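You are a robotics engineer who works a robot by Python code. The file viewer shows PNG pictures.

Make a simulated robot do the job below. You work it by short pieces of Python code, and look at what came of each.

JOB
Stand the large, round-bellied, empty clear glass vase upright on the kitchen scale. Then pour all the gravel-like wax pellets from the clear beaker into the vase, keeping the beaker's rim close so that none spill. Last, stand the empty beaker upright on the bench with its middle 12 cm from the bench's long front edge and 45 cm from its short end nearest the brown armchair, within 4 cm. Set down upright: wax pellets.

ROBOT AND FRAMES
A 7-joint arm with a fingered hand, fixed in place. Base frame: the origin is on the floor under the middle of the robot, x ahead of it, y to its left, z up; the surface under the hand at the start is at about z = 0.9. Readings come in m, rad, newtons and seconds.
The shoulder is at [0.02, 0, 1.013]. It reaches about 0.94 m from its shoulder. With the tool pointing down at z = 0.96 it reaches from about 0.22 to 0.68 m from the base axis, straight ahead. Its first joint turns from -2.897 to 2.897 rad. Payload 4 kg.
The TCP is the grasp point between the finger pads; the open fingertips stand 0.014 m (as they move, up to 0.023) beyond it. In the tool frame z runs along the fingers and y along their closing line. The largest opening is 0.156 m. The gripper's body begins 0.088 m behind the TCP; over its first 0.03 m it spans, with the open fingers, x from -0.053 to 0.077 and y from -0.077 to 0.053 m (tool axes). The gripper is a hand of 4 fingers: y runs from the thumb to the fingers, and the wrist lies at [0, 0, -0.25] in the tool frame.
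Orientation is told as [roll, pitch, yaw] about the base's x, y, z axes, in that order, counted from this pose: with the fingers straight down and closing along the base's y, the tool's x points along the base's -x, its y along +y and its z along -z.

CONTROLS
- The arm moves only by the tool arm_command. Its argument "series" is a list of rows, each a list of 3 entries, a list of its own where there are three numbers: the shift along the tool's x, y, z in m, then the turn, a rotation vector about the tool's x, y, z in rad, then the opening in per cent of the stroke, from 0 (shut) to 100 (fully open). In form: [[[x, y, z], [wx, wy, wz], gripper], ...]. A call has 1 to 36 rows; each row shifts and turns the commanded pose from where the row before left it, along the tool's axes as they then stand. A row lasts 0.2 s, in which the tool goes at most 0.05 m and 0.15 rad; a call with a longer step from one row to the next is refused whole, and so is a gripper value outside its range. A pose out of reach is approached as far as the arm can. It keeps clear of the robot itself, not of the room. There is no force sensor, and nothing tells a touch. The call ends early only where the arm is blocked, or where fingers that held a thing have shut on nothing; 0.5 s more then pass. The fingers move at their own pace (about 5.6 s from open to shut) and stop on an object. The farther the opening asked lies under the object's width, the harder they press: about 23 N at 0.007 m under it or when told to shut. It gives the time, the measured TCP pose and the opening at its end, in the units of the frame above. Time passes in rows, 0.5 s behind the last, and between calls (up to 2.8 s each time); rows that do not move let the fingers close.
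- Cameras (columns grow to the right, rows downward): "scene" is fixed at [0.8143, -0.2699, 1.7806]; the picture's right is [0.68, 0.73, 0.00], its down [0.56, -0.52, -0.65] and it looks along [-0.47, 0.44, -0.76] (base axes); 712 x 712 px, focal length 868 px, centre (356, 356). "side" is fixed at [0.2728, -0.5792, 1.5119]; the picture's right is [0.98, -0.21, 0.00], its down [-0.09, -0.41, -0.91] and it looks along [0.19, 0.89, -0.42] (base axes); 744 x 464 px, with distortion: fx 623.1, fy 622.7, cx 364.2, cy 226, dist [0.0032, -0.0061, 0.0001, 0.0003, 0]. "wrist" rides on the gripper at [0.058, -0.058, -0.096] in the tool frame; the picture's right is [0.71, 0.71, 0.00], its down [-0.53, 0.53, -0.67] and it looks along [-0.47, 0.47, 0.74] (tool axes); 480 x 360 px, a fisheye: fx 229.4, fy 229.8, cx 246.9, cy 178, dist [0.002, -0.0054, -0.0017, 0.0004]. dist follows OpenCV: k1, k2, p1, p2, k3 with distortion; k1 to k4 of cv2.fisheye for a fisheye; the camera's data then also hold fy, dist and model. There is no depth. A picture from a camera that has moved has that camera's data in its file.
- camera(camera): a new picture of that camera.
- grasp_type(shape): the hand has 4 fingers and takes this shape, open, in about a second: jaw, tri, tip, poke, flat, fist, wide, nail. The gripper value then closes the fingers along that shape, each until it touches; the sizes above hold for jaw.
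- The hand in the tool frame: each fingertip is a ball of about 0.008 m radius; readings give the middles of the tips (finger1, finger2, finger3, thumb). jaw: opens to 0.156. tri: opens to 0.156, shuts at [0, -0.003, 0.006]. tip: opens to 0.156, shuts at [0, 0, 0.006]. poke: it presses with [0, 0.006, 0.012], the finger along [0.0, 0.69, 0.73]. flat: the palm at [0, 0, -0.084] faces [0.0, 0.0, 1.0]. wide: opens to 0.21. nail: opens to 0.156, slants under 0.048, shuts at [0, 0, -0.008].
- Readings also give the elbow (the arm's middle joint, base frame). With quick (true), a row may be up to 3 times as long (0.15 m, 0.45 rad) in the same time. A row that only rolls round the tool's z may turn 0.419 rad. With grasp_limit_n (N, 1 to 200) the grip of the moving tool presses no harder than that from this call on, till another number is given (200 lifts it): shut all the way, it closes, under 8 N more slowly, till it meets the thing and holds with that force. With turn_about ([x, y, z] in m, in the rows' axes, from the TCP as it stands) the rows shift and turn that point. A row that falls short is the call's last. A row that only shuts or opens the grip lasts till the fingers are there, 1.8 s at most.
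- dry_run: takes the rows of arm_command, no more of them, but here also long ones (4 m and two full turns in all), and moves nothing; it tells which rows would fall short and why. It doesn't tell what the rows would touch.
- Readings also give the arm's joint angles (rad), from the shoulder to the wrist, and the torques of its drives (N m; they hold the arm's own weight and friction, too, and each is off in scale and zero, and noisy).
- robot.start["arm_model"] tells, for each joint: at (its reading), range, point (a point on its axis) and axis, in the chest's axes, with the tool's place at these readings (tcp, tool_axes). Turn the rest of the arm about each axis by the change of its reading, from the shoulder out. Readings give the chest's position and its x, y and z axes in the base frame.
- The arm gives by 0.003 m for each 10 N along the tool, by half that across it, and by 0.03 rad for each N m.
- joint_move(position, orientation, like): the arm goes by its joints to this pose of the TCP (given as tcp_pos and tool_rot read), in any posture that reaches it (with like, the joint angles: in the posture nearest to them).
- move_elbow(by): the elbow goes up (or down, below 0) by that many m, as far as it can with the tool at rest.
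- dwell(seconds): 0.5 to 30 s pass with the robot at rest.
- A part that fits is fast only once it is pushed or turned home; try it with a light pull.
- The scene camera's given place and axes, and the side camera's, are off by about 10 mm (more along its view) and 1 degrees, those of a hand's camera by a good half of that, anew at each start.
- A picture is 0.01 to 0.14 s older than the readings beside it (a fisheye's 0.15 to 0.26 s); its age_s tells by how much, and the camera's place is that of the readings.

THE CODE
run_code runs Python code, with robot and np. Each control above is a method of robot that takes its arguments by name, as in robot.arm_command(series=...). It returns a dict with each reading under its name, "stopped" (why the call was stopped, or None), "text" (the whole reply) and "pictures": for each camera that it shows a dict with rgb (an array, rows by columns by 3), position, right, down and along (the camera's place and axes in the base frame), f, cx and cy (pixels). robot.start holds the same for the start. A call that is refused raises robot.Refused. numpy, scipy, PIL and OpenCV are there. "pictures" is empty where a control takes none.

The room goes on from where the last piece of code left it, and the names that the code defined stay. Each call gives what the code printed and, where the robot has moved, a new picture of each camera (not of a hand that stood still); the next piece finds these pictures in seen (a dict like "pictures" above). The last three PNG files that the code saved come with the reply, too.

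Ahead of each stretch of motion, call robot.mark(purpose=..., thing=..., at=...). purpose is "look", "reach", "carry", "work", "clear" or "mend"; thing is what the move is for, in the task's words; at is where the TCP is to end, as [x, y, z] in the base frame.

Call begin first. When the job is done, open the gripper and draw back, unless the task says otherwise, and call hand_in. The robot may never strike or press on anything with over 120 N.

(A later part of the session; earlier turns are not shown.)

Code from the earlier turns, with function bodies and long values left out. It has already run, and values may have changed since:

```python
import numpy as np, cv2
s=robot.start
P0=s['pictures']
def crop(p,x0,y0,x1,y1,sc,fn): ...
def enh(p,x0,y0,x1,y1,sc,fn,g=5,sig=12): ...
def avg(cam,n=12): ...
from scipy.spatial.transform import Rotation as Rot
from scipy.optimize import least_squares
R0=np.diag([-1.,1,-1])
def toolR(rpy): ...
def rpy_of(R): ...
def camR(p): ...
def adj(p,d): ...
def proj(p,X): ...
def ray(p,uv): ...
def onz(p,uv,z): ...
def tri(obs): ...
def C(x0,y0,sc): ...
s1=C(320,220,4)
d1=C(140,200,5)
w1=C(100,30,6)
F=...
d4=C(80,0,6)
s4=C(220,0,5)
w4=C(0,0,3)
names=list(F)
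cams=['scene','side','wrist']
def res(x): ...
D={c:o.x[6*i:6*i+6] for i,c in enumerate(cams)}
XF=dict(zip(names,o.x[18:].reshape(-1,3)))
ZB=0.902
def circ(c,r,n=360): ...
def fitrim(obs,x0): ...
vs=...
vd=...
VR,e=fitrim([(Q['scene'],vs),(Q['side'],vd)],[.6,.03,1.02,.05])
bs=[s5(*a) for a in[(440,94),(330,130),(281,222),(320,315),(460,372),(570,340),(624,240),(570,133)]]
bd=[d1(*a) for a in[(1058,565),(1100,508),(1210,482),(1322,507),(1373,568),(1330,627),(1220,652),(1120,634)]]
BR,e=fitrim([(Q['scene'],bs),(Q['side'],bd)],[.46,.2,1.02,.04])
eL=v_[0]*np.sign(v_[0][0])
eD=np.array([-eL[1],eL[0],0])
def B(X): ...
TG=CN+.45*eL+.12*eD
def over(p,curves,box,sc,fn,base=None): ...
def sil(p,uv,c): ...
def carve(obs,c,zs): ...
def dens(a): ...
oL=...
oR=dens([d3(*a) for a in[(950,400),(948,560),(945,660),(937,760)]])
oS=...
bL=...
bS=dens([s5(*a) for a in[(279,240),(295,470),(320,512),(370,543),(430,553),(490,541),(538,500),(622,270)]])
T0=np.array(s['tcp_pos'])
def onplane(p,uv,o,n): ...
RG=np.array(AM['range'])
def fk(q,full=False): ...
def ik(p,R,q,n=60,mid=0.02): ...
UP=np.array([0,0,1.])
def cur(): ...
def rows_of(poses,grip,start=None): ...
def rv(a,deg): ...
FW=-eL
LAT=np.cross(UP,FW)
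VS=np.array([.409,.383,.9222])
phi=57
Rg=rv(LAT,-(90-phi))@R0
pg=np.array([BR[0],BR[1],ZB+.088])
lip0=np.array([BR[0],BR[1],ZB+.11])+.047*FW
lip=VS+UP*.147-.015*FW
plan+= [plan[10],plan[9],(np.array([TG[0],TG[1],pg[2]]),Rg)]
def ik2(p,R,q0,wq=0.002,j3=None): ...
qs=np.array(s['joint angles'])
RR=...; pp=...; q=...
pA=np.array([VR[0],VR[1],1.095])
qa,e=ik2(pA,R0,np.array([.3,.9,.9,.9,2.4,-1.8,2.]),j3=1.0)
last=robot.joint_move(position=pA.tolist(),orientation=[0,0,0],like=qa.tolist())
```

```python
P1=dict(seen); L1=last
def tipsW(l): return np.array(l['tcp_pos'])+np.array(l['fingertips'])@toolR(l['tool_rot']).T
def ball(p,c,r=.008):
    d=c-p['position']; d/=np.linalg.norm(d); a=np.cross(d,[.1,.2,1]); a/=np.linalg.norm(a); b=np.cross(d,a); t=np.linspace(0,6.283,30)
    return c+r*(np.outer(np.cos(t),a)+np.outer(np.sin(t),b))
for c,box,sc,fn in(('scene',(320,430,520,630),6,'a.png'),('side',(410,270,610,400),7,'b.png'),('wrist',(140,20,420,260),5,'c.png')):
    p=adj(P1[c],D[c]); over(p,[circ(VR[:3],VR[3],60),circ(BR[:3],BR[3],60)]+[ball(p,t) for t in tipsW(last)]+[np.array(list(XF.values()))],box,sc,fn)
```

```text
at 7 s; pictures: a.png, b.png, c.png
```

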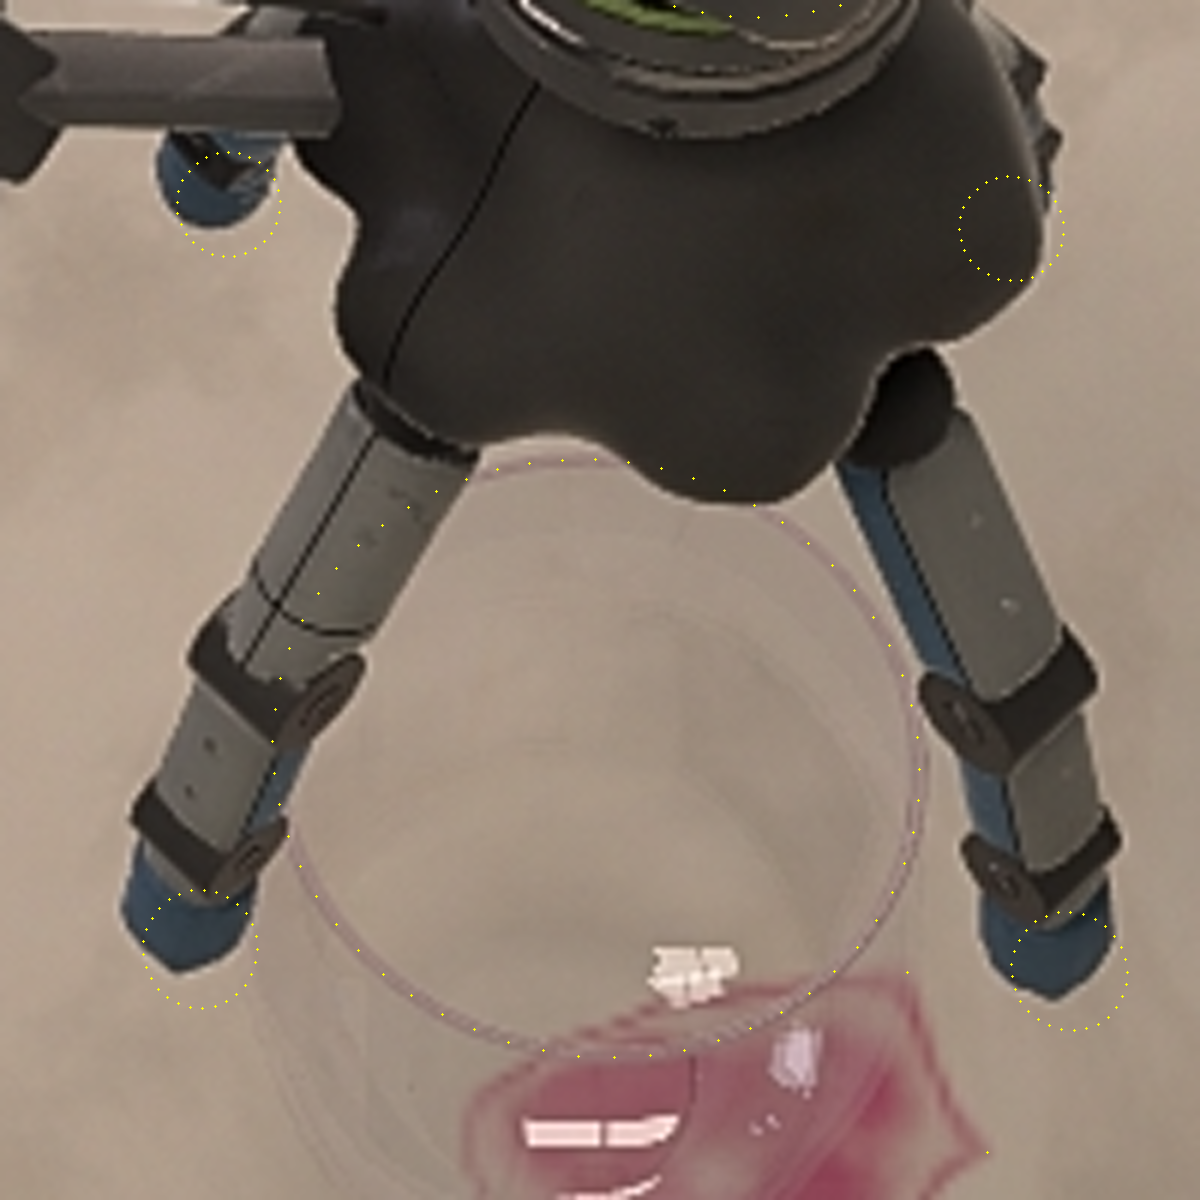

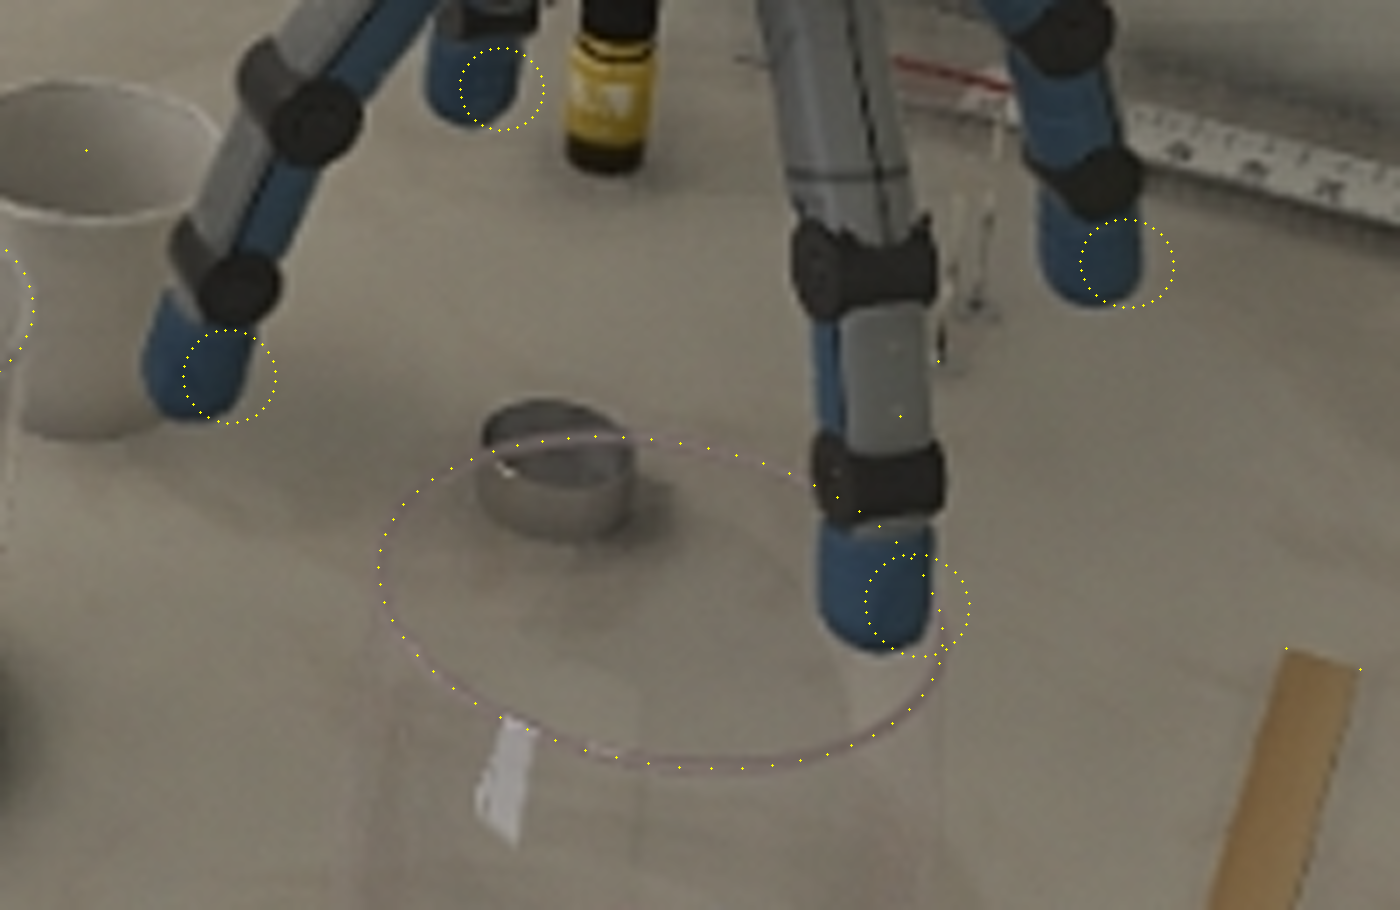

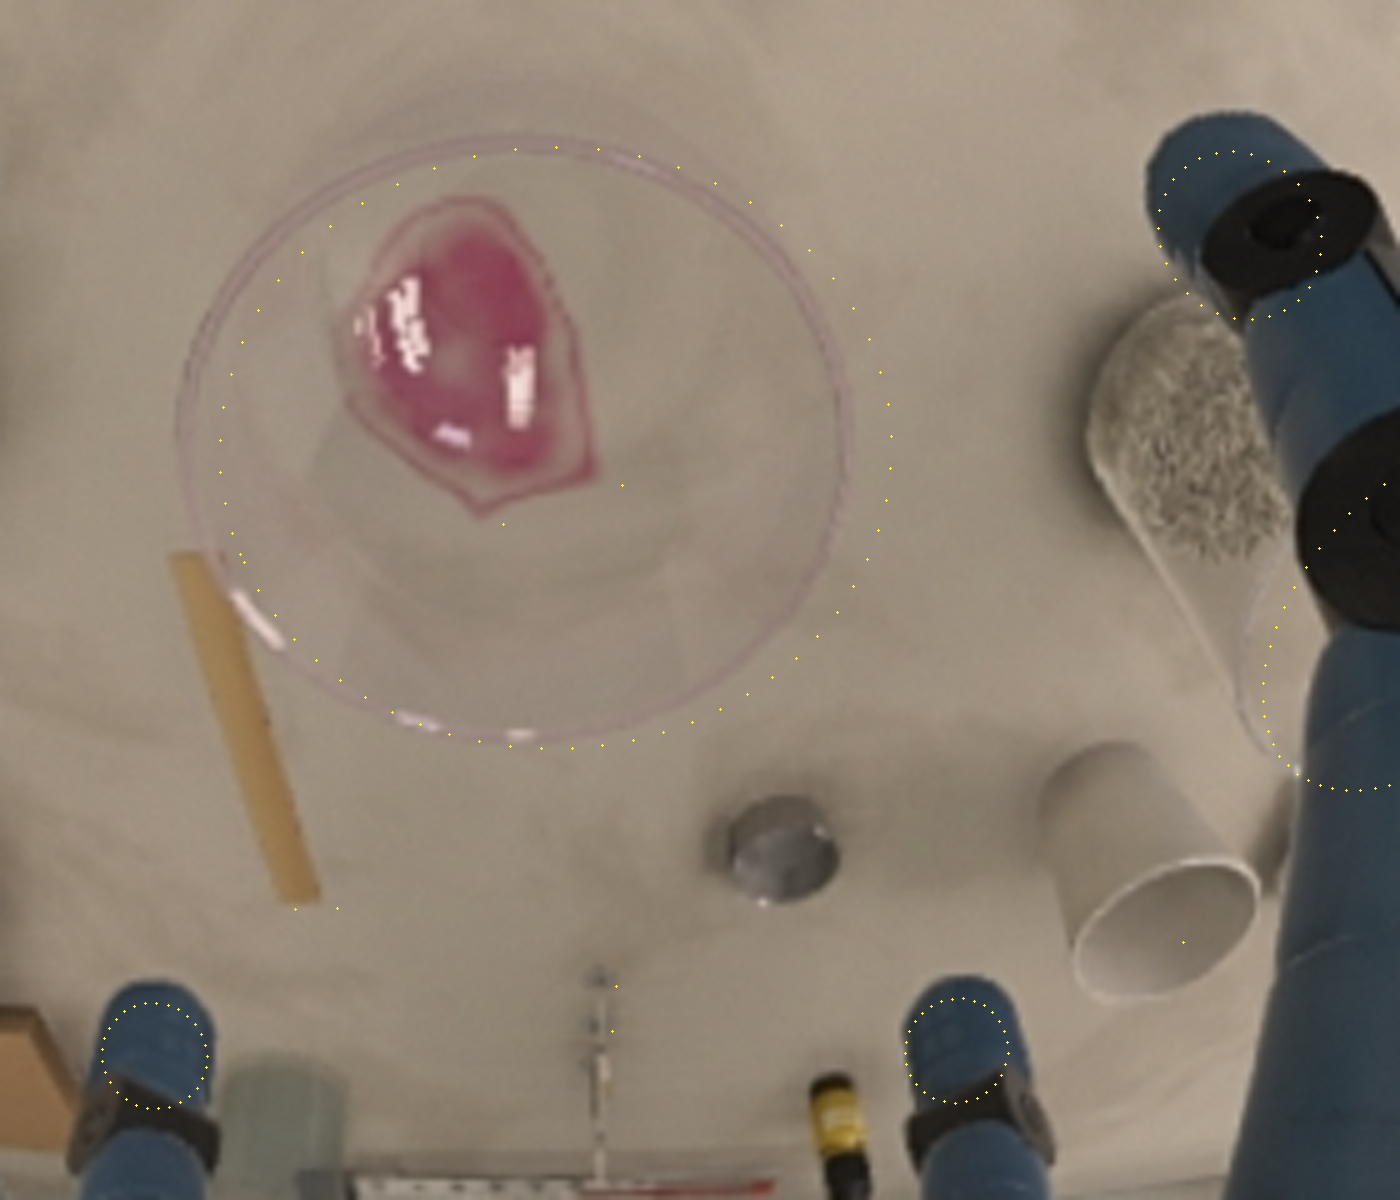

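```python
s6=C(320,430,6); d6=C(410,270,7); w6=C(140,20,5)
OBS=[(n,c,P0[c],uv,0) for n in F for c,uv in F[n].items()]
for n,a in dict(stain1=(480,516),stain2=(598,478),st1=(222,552),st2=(322,902),st3=(280,903),wick1=(600,978),wick2=(598,1025),cup=(1166,930)).items(): OBS.append((n,'wrist',P1['wrist'],w6(*a),1))
TO=[('side',P0['side'],0,0,d4(132,888),.7),('side',P0['side'],0,1,d4(558,767),.7),('side',P0['side'],0,2,d4(918,845),.7),('side',P0['side'],0,3,d4(507,986),.7),
('scene',P0['scene'],0,3,s4(213,442),1),('scene',P0['scene'],0,2,s4(808,455),1),
('wrist',P0['wrist'],0,3,w4(362,168),2),('wrist',P1['wrist'],1,0,w6(1232,195),2),('wrist',P1['wrist'],1,2,w6(158,1038),1.5),('wrist',P1['wrist'],1,1,w6(963,1033),1.5),
('scene',P1['scene'],1,3,s6(187,908),1),('scene',P1['scene'],1,2,s6(1047,933),1),('scene',P1['scene'],1,0,s6(213,172),1),
('side',P1['side'],1,0,d6(195,368),.7),('side',P1['side'],1,1,d6(472,82),.7),('side',P1['side'],1,3,d6(875,594),.7),('side',P1['side'],1,2,d6(1091,256),.7)]
LS=[s,L1]
vw=[w6(*a) for a in[(520,143),(340,192),(225,305),(184,440),(235,595),(410,718),(520,735),(700,690),(815,570),(845,440),(790,268),(650,170)]]
bw=[w6(*a) for a in[(1240,690),(1297,770),(1255,590)]]; bw0=[w1(*a) for a in[(140,566),(200,620),(228,700),(185,770),(100,775)]]
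RO=[(0,'scene',P0['scene'],vs,0),(0,'side',P0['side'],vd,0),(0,'wrist',P1['wrist'],vw,1),(1,'scene',P0['scene'],bs,0),(1,'side',P0['side'],bd,0),(1,'wrist',P1['wrist'],bw,1),(1,'wrist',P0['wrist'],bw0,0)]
def unpack(x):
    D={c:x[6*i:6*i+6] for i,c in enumerate(cams)}; RM=x[18:26].reshape(2,4); to=x[26]; n=len(names)
    return D,RM,to,dict(zip(names,x[27:27+3*n].reshape(-1,3))),x[27+3*n:].reshape(-1,6)
def res2(x):
    D,RM,to,X,H=unpack(x); r=[]
    def cam(c,p,k): return adj(p,D[c]+H[k]) if c=='wrist' else adj(p,D[c])
    for c in cams: r+=list(D[c]/((.6 if c=='wrist' else 1)*np.array([.008,.008,.015,.015,.015,.015])))
    r.append((to-.001)/.001); r+=list((H/np.array([.0005]*3+[.002]*3)).ravel())
    for n,c,p,uv,k in OBS: r+=list((proj(cam(c,p,k),X[n])[0]-uv)/(1.2 if n in('timer','stain1','stain2','cup') else .5))
    for c,p,k,i,uv,sg in TO: r+=list((proj(adj(p,D[c]),tipsW(LS[k])[i]+to*toolR(LS[k]['tool_rot'])[:,2])[0]-uv)/sg)
    for j,c,p,uv,k in RO: r+=list((np.linalg.norm(onz(cam(c,p,k),uv,RM[j,2])-RM[j,:3],axis=1)-RM[j,3])/.0008)
    for n,o in(('wick1',.001),('wick2',.001),('st1',.002),('st2',.002),('st3',.002),('stain1',0),('stain2',0)): r.append((X[n][2]-o-X['corner'][2])/.001)
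    for n in('dLB','dRB','dRF','spot'): r.append((X[n][2]-X['dLF'][2])/.0005)
    return np.array(r)
x0=np.r_[np.concatenate([D[c] for c in cams]),VR,BR,.001,np.array([XF[n] for n in names]).ravel(),np.zeros(12)]
o=least_squares(res2,x0,x_scale=.01); XS=o.x
D,RM,to,XF,H=unpack(o.x); VR,BR=RM; print(o.cost,len(o.fun),D,RM,to,H)
for n in names: print(n,XF[n])
Q={c:adj(P0[c],D[c]) for c in cams}
for c,p,k,i,uv,sg in TO: print(c,k,i,proj(adj(p,D[c]),tipsW(LS[k])[i]+to*toolR(LS[k]['tool_rot'])[:,2])[0]-uv)
```

```text
30.044122820584303 233 {'scene': array([ 0.0018,  0.0013, -0.0132, -0.0299,  0.0053, -0.0037]), 'side': array([ 0.0078,  0.0027, -0.0094,  0.008 ,  0.0054, -0.0018]), 'wrist': array([-0.0036,  0.0042,  0.006 ,  0.0053,  0.0036,  0.0052])} [[0.6008 0.0221 1.0287 0.051 ]
 [0.4807 0.1855 1.0077 0.0474]] 0.0010662214124660427 [[-0.0001 -0.0004 -0.0001  0.0021 -0.0006 -0.0006]
 [ 0.0002  0.0004 -0.     -0.0016  0.0017  0.0001]]
corner [0.1247 0.3444 0.8977]
dLF [0.3196 0.3351 0.9171]
dLB [0.3364 0.3521 0.9171]
dRB [0.3788 0.3098 0.9172]
dRF [0.3621 0.2927 0.9171]
T [0.3879 0.283  0.9182]
spot [0.3674 0.408  0.917 ]
timer [0.5148 0.6165 0.9587]
wick1 [0.7773 0.2415 0.899 ]
wick2 [0.7987 0.263  0.8989]
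st1 [0.7232 0.0199 0.8998]
st2 [0.8193 0.1342 0.9001]
st3 [0.8317 0.1238 0.8999]
cup [0.5794 0.2987 0.9673]
stain1 [0.6637 0.0682 0.8979]
stain2 [0.6317 0.0828 0.8976]
side 0 0 [0.5379 0.3498]
side 0 1 [-0.5208  0.4388]
side 0 2 [-0.5264  0.1073]
side 0 3 [-0.0878  0.4716]
scene 0 3 [-0.3656 -0.3437]
scene 0 2 [-1.1367 -0.7459]
wrist 0 3 [ 0.0417 -2.6357]
wrist 1 0 [-0.7501  3.2486]
wrist 1 2 [-0.4042  0.5107]
wrist 1 1 [-1.1833 -0.2355]
scene 1 3 [ 0.2848 -0.4638]
scene 1 2 [-0.4297 -0.7974]
scene 1 0 [0.96   0.4269]
side 1 0 [ 0.8507 -0.3222]
side 1 1 [0.3584 0.1394]
side 1 3 [ 0.2347 -0.2893]
side 1 2 [-0.0993  0.0104]
at 7 s; pictures: none, as the robot has not moved
```

```python
ZB=0.8985
def ease(n):
    t=np.linspace(0,1,n+1)[1:]; return t*t*(3-2*t)
def slerp(Ra,Rb,t): return Rot.from_rotvec(Rot.from_matrix(Rb@Ra.T).as_rotvec()*t).as_matrix()@Ra
def line(p,R,n,start=None):
    a,Ra=start if start is not None else cur(); return [(a+(np.array(p)-a)*t,slerp(Ra,R,t)) for t in ease(n)]
def go(poses,grip,**k):
    global last
    last=robot.arm_command(series=rows_of(poses,grip),**k); print(last['stopped']); print('\n'.join(l for l in last['text'].split('\n') if not l.startswith('chest')))
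pV=np.array([VR[0],VR[1],.998])
ps=line(pV,R0,7); g=list(np.linspace(100,82,7))
go(ps+[ps[-1]]*2,g+[0,0],grasp_limit_n=15)
```

```text
None
time: 10.5
tcp_pos: [0.5995, 0.0227, 0.9986]
tool_rot: [0.005, 0.003, 0.002]
gripper_width: 0.1017
shape: jaw
fingertips: [[0.0576, 0.0003, 0.0058], [-0.0004, 0.0574, 0.0064], [-0.059, -0.0004, 0.0063], [0.0002, -0.0599, 0.0062]]
joint angles: [0.473, 0.778, 0.967, 1.1, 2.529, -1.541, 1.92]
joint torques: [0.44, -16.32, 4.22, -5.47, -0.24, 0.05, 0.03]
elbow: [0.2532, -0.0841, 1.2316]
joints allow a turn about the tool's z of: [1.222, -5.061]
at 11 s; pictures: scene, wrist, side
```

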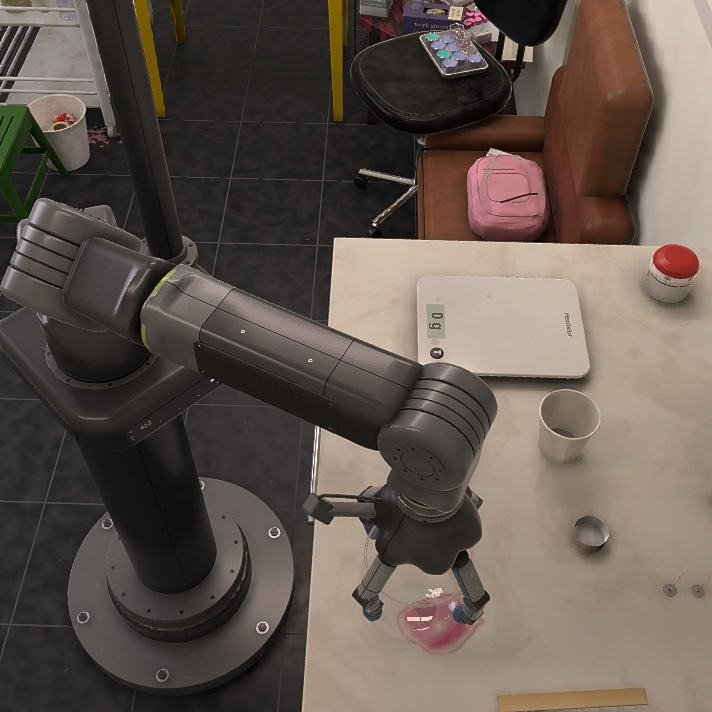

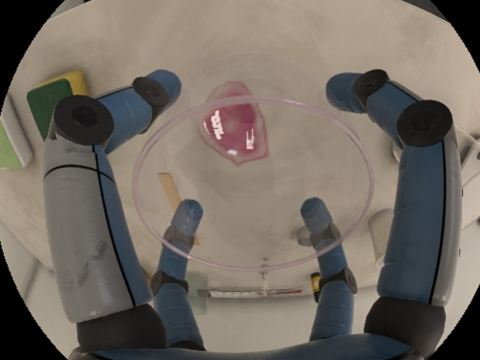

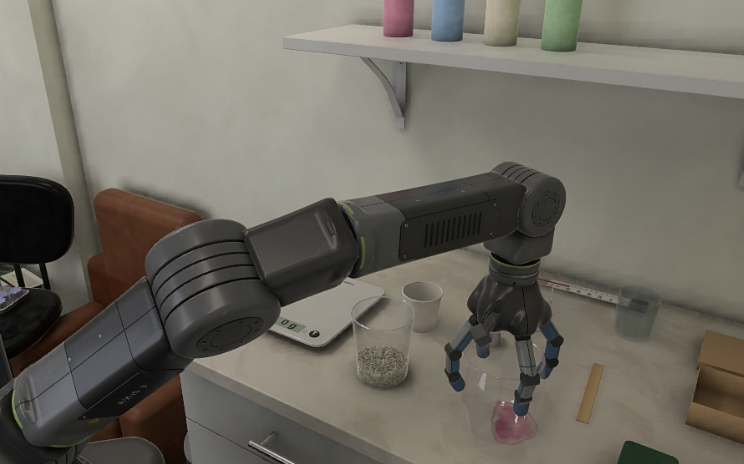

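```python
P2=dict(seen); L2=last
p=adj(P2['side'],D['side']); over(p,[circ(VR[:3],VR[3],60)]+[ball(p,t) for t in tipsW(last)],(430,280,590,455),7,'a.png')
p=adj(P2['wrist'],D['wrist']); over(p,[circ(VR[:3],VR[3],60)]+[ball(p,t) for t in tipsW(last)]+[np.array(list(XF.values()))],(40,30,460,330),3,'b.png')
p=adj(P2['scene'],D['scene']); over(p,[circ(VR[:3],VR[3],60)]+[ball(p,t) for t in tipsW(last)],(330,520,510,670),6,'c.png')
```

```text
at 11 s; pictures: a.png, b.png, c.png
```

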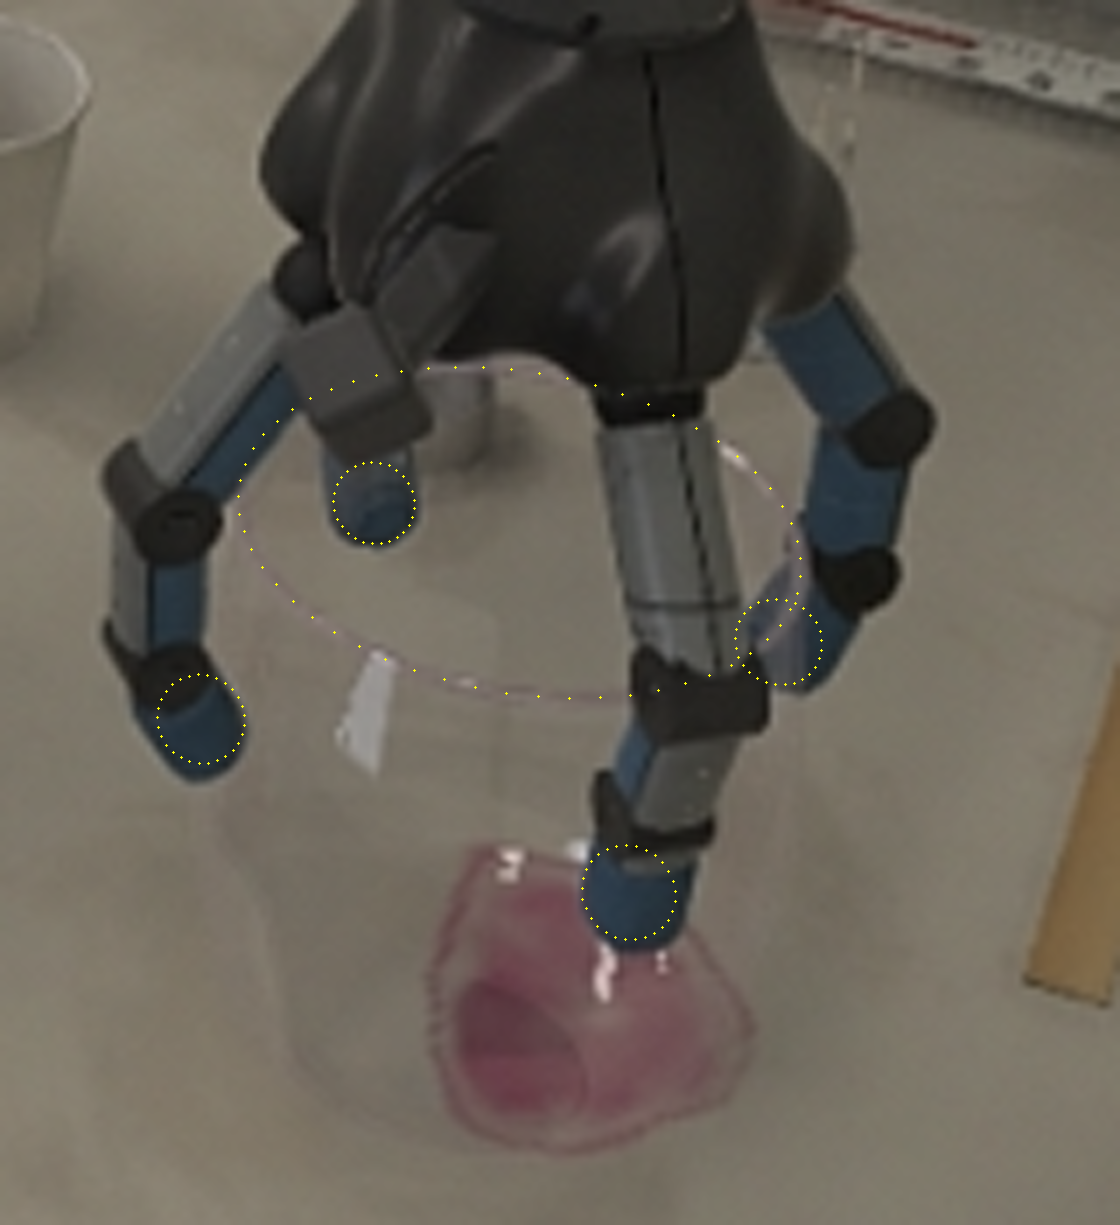

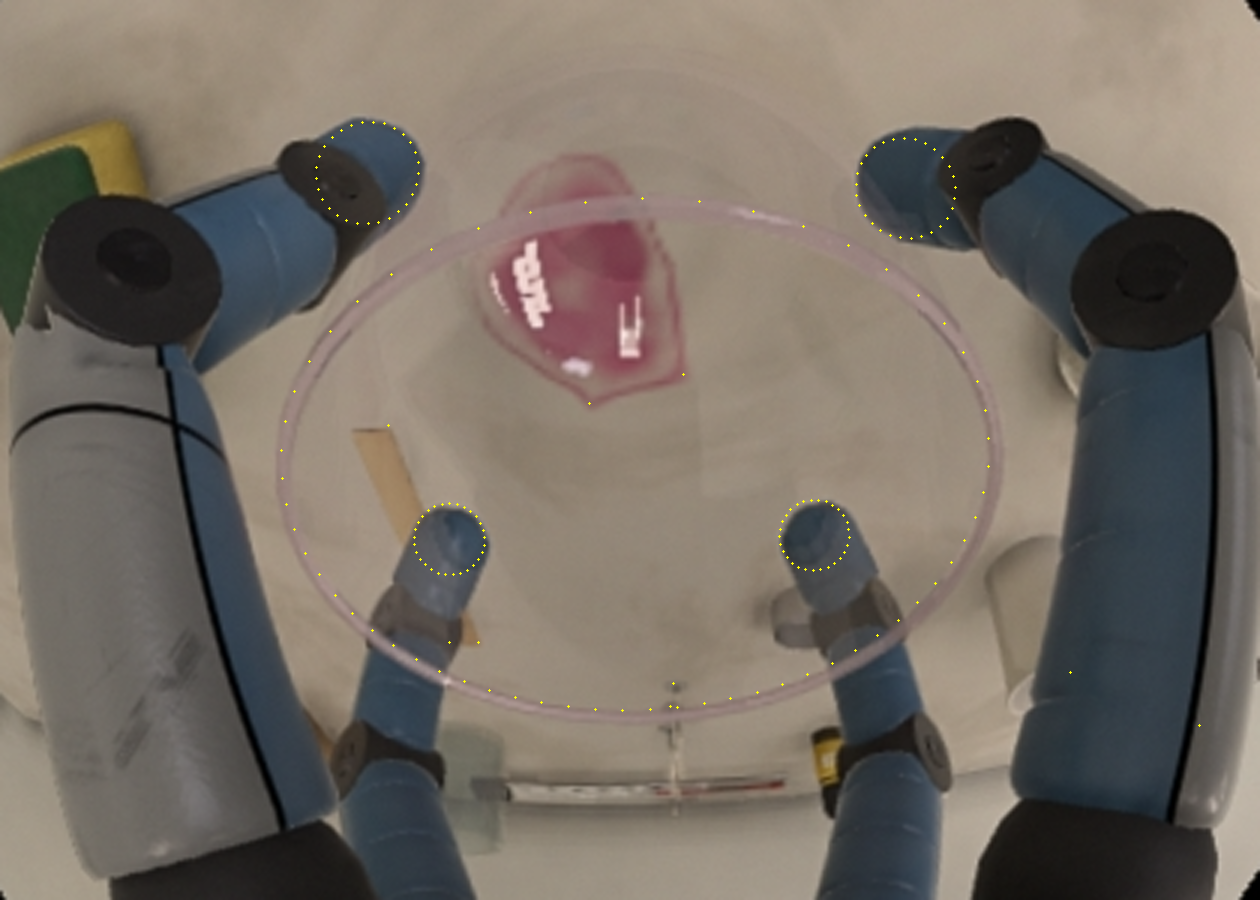

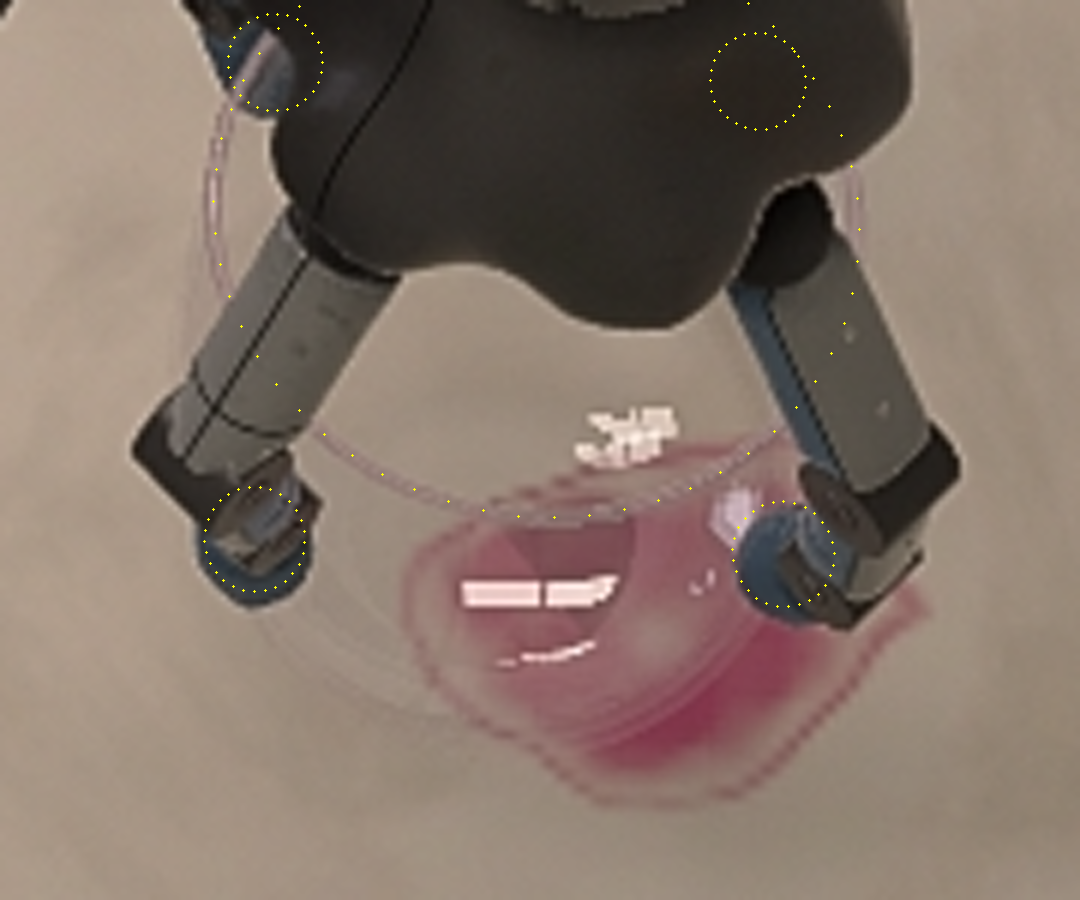

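```python
from scipy.interpolate import BSpline
SC=onz(Q['scene'],[s1(386,221),s1(1016,238),s1(1088,621),s1(394,603)],.9171); print(SC.mean(0))
CN=XF['corner'].copy()
VS=SC.mean(0)+.004*eD
def spline(ctrl,n,Ra,Rb,rt=(0,1)):
    ctrl=np.array(ctrl); k=min(2,len(ctrl)-1); m=len(ctrl)
    kn=np.r_[[0]*k,np.linspace(0,1,m-k+1),[1]*k]; P=BSpline(kn,ctrl,k)(np.linspace(0,1,500))
    L=np.r_[0,np.cumsum(np.linalg.norm(np.diff(P,axis=0),axis=1))]; out=[]
    for t in ease(n):
        out.append((np.array([np.interp(t*L[-1],L,P[:,i]) for i in range(3)]),slerp(Ra,Rb,np.clip((t-rt[0])/(rt[1]-rt[0]),0,1))))
    return out
p,R=cur()
ps=spline([p,[p[0],p[1],1.07],[.575,.045,1.145],[.49,.21,1.148],[VS[0],VS[1],1.15],[VS[0],VS[1],1.030]],26,R,R0)
for a,_ in ps: print(a,round(np.linalg.norm(a[:2]-BR[:2])-.104,3),round(a[2]-.1-1.009,3))
t=robot.dry_run(series=rows_of(ps,0))['text']; print(t)
if 'fall short' not in t.split('\n')[0] or 'none' in t.split('\n')[0]:
    robot.mark(purpose='carry',thing='glass vase',at=[float(VS[0]),float(VS[1]),1.018])
    go(ps,0)
```

```text
[0.4094 0.3825 0.9171]
[0.5995 0.0227 1.0012] 0.098 -0.108
[0.5994 0.0228 1.0086] 0.097 -0.1
[0.5992 0.023  1.0206] 0.097 -0.088
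[0.5985 0.0236 1.0365] 0.096 -0.072
[0.597  0.025  1.0561] 0.094 -0.053
[0.5941 0.0276 1.0787] 0.09 -0.03
[0.5886 0.0327 1.1033] 0.083 -0.006
[0.5781 0.0455 1.1255] 0.067 0.017
[0.564  0.0688 1.1383] 0.039 0.029
[0.5489 0.0962 1.1443] 0.008 0.035
[0.5336 0.1254 1.1465] -0.024 0.037
[0.5182 0.1556 1.147 ] -0.056 0.038
[0.5029 0.1864 1.1475] -0.082 0.038
[0.488  0.2173 1.148 ] -0.071 0.039
[0.4736 0.248  1.1484] -0.041 0.039
[0.4599 0.2781 1.1488] -0.009 0.04
[0.4469 0.3071 1.1487] 0.022 0.04
[0.4349 0.3341 1.1427] 0.052 0.034
[0.4252 0.3561 1.1282] 0.075 0.019
[0.4188 0.3706 1.1081] 0.091 -0.001
[0.4152 0.3786 1.087 ] 0.1 -0.022
[0.4134 0.3827 1.0678] 0.104 -0.041
[0.4126 0.3845 1.0519] 0.106 -0.057
[0.4123 0.3851 1.04  ] 0.107 -0.069
[0.4122 0.3853 1.0326] 0.107 -0.076
[0.4122 0.3853 1.03  ] 0.107 -0.079
every row is in reach
fingertips at the last pose, as now bent (base frame): [[0.356, 0.385, 1.021], [0.414, 0.442, 1.021], [0.473, 0.385, 1.021], [0.414, 0.325, 1.021]]
None
time: 16.1
tcp_pos: [0.4153, 0.386, 1.0287]
tool_rot: [0.003, 0.002, 0.0]
gripper_width: 0.1016
shape: jaw
fingertips: [[0.0576, 0.0003, 0.0058], [-0.0004, 0.0574, 0.0064], [-0.0597, -0.0012, 0.0058], [0.0002, -0.0599, 0.0062]]
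joint angles: [-0.183, 0.677, 1.016, 1.192, 2.583, -1.552, 2.663]
joint torques: [0.45, -16.3, 5.09, -6.78, -0.02, 0.08, 0.02]
elbow: [0.2318, 0.0706, 1.2534]
joints allow a turn about the tool's z of: [0.349, -5.934]
at 16 s; pictures: scene, wrist, side
```

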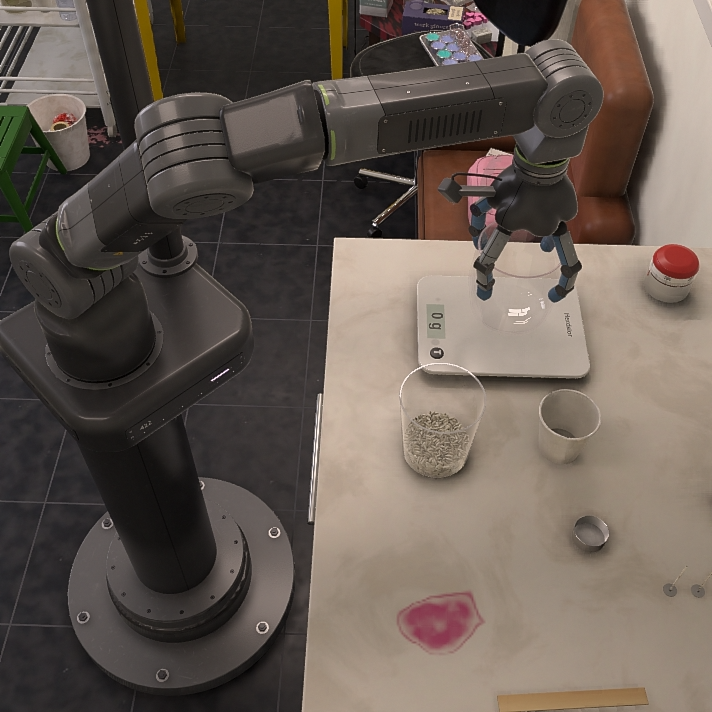

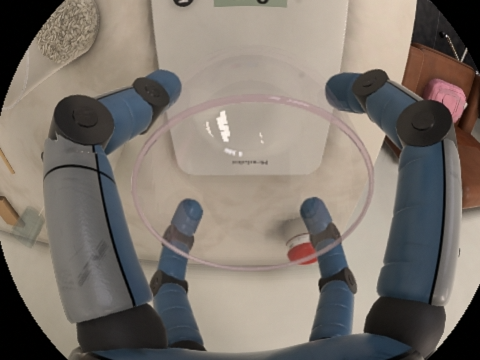

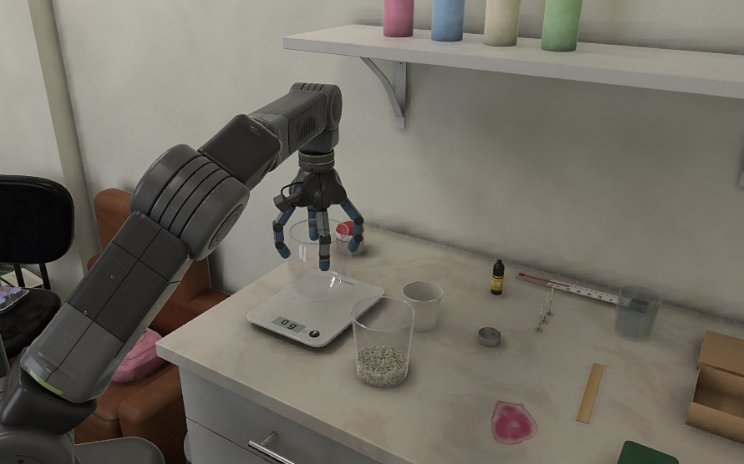

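```python
P3=dict(seen); L3=last
p,R=cur()
go(line([p[0]-.001,p[1],1.0175],R,4),0)
crop(seen['scene'],400,220,610,390,6,'a.png')
```

```text
None
time: 17.5
tcp_pos: [0.4126, 0.3851, 1.0178]
tool_rot: [-0.003, -0.002, 0.0]
gripper_width: 0.1016
shape: jaw
fingertips: [[0.0576, 0.0003, 0.0058], [-0.0004, 0.0574, 0.0064], [-0.0597, -0.0012, 0.0058], [0.0002, -0.0599, 0.0062]]
joint angles: [-0.171, 0.67, 1.012, 1.239, 2.58, -1.517, 2.674]
joint torques: [0.28, -15.88, 5.16, -6.92, -0.05, 0.05, -0.02]
elbow: [0.2306, 0.0678, 1.2579]
joints allow a turn about the tool's z of: [0.349, -5.934]
at 18 s; pictures: scene, wrist, side, a.png
```

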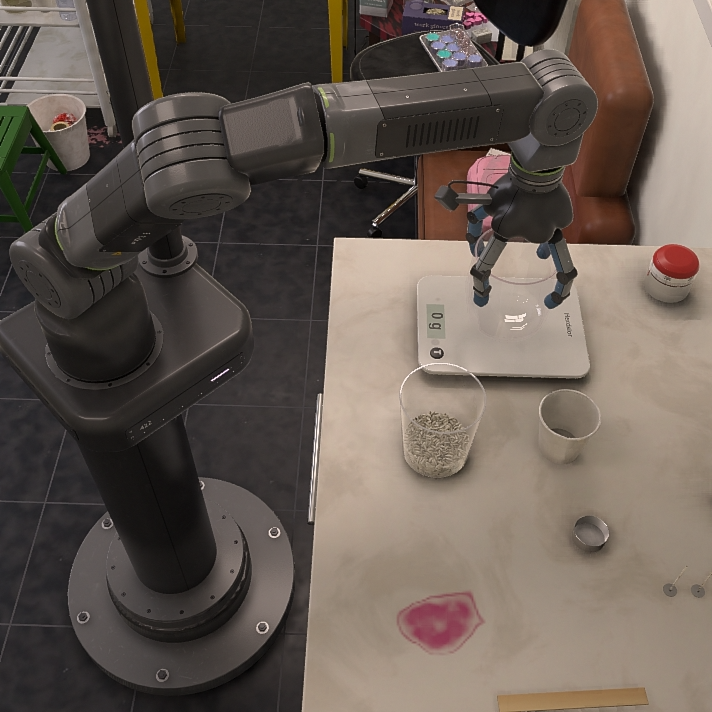

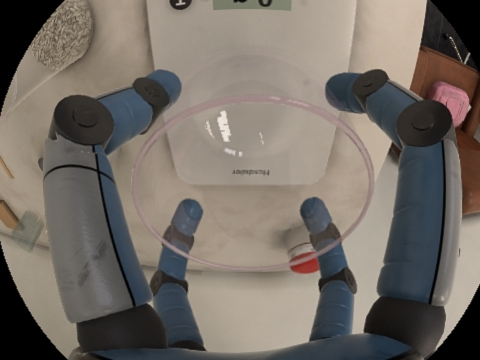

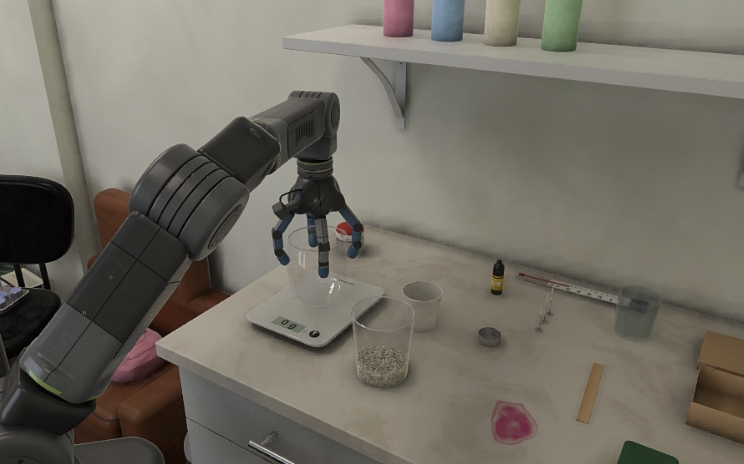

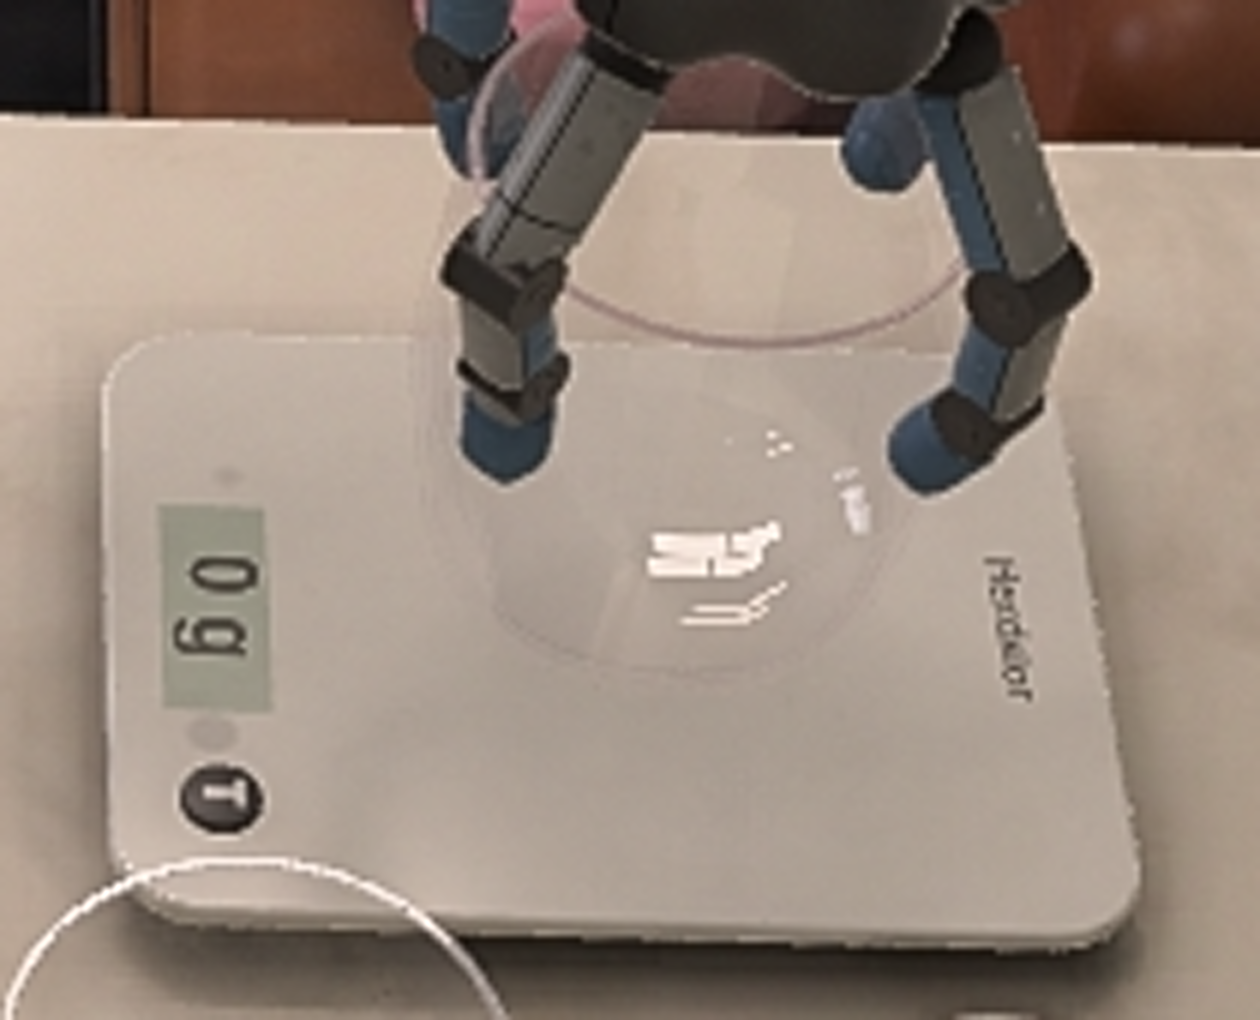

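```python
P4=dict(seen); L4=last
p,R=cur()
go(line(p-UP*.0015,R,2),0)
crop(seen['scene'],400,220,610,390,5,'a.png')
```

```text
None
time: 18.2
tcp_pos: [0.4126, 0.3848, 1.0167]
tool_rot: [-0.003, -0.002, 0.0]
gripper_width: 0.1013
shape: jaw
fingertips: [[0.0583, -0.0005, 0.0062], [-0.0004, 0.0574, 0.0064], [-0.0589, -0.0001, 0.006], [0.0002, -0.0599, 0.0062]]
joint angles: [-0.176, 0.674, 1.011, 1.234, 2.578, -1.518, 2.676]
joint torques: [-0.2, -15.42, 4.84, -5.6, 0.2, 0.16, 0.05]
elbow: [0.2288, 0.0704, 1.255]
joints allow a turn about the tool's z of: [0.349, -5.934]
at 18 s; pictures: scene, wrist, side, a.png
```

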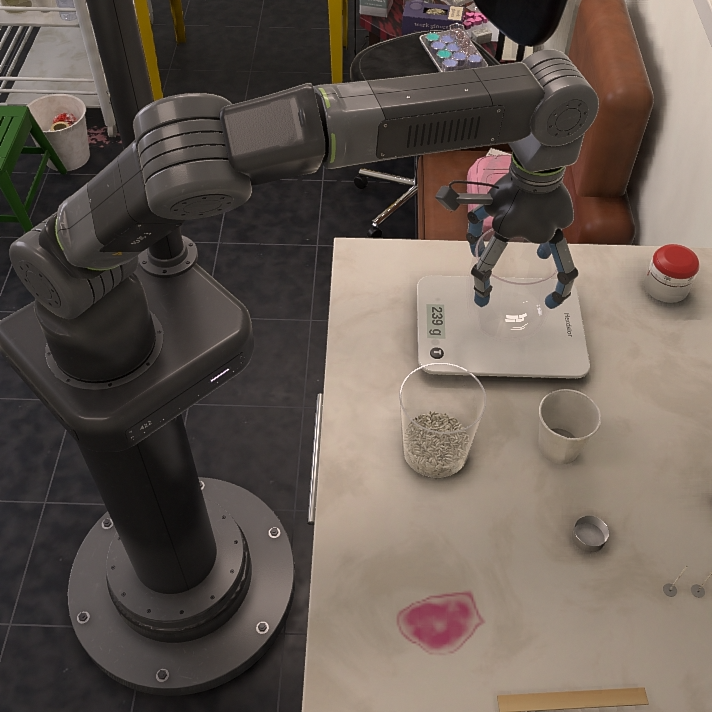

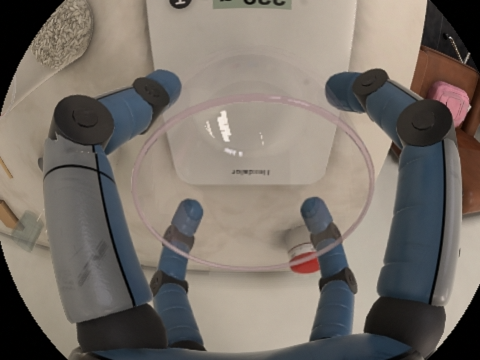

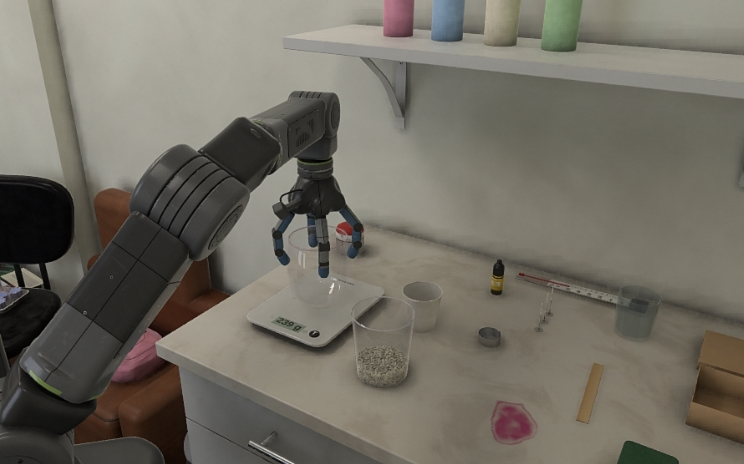

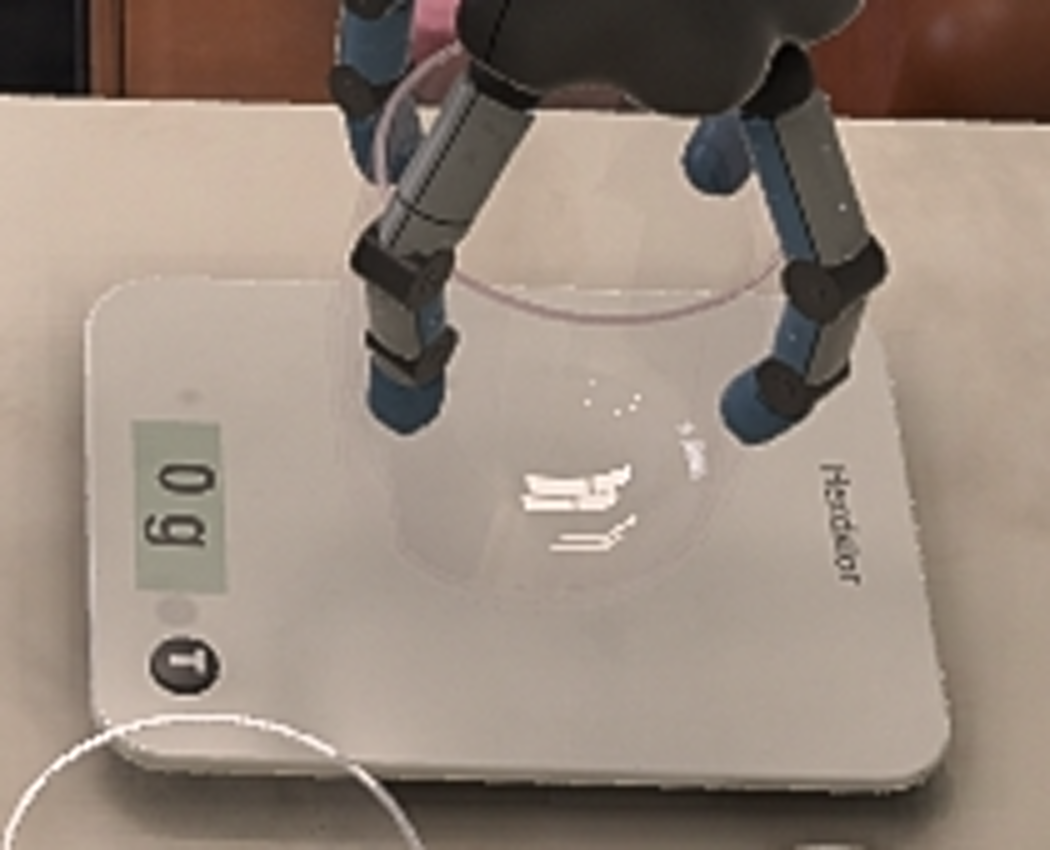

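```python
d7=C(430,280,7); R2=toolR(L2['tool_rot']); T2=np.array(L2['tcp_pos'])
X=onplane(Q['side'],[d7(*a) for a in[(178,523),(175,680),(892,432),(857,578)]],T2-R2[:,1]*.01,R2[:,1]); print((X-T2)@R2)
print(carve([(Q['side'],bL),(Q['scene'],bS)],BR,np.arange(0,.115,.01)))
print(carve([(Q['side'],oL),(Q['side'],oR),(Q['scene'],oS)],VR,np.arange(0,.125,.01)))
# pellet level
print(sil(Q['side'],[d1(1088,800),d1(1340,805)],BR))
```

```text
[[ 0.0698 -0.01   -0.0478]
 [ 0.0678 -0.01   -0.0128]
 [-0.0696 -0.01   -0.0471]
 [-0.0673 -0.01   -0.0145]]
[[0.     0.0381 0.0382]
 [0.01   0.0406 0.0397]
 [0.02   0.0412 0.0405]
 [0.03   0.042  0.0413]
 [0.04   0.0427 0.0421]
 [0.05   0.0433 0.0429]
 [0.06   0.044  0.0437]
 [0.07   0.0446 0.0446]
 [0.08   0.0452 0.0454]
 [0.09   0.0459 0.0462]
 [0.1    0.0465 0.047 ]
 [0.11   0.0481 0.0478]]
[[0.     0.0244 0.1017 0.0386]
 [0.01   0.035  0.0917 0.0423]
 [0.02   0.0457 0.0824 0.046 ]
 [0.03   0.0503 0.074  0.0497]
 [0.04   0.0523 0.067  0.0523]
 [0.05   0.0537 0.0618 0.0543]
 [0.06   0.0541 0.0589 0.0557]
 [0.07   0.0545 0.0581 0.0565]
 [0.08   0.0544 0.0576 0.056 ]
 [0.09   0.0543 0.0567 0.0552]
 [0.1    0.0537 0.0557 0.0543]
 [0.11   0.0524 0.0546 0.0534]
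 [0.12   0.0515 0.0535 0.0528]]
[[0.0226 0.0384]
 [0.0233 0.0403]]
at 18 s; pictures: none, as the robot has not moved
```

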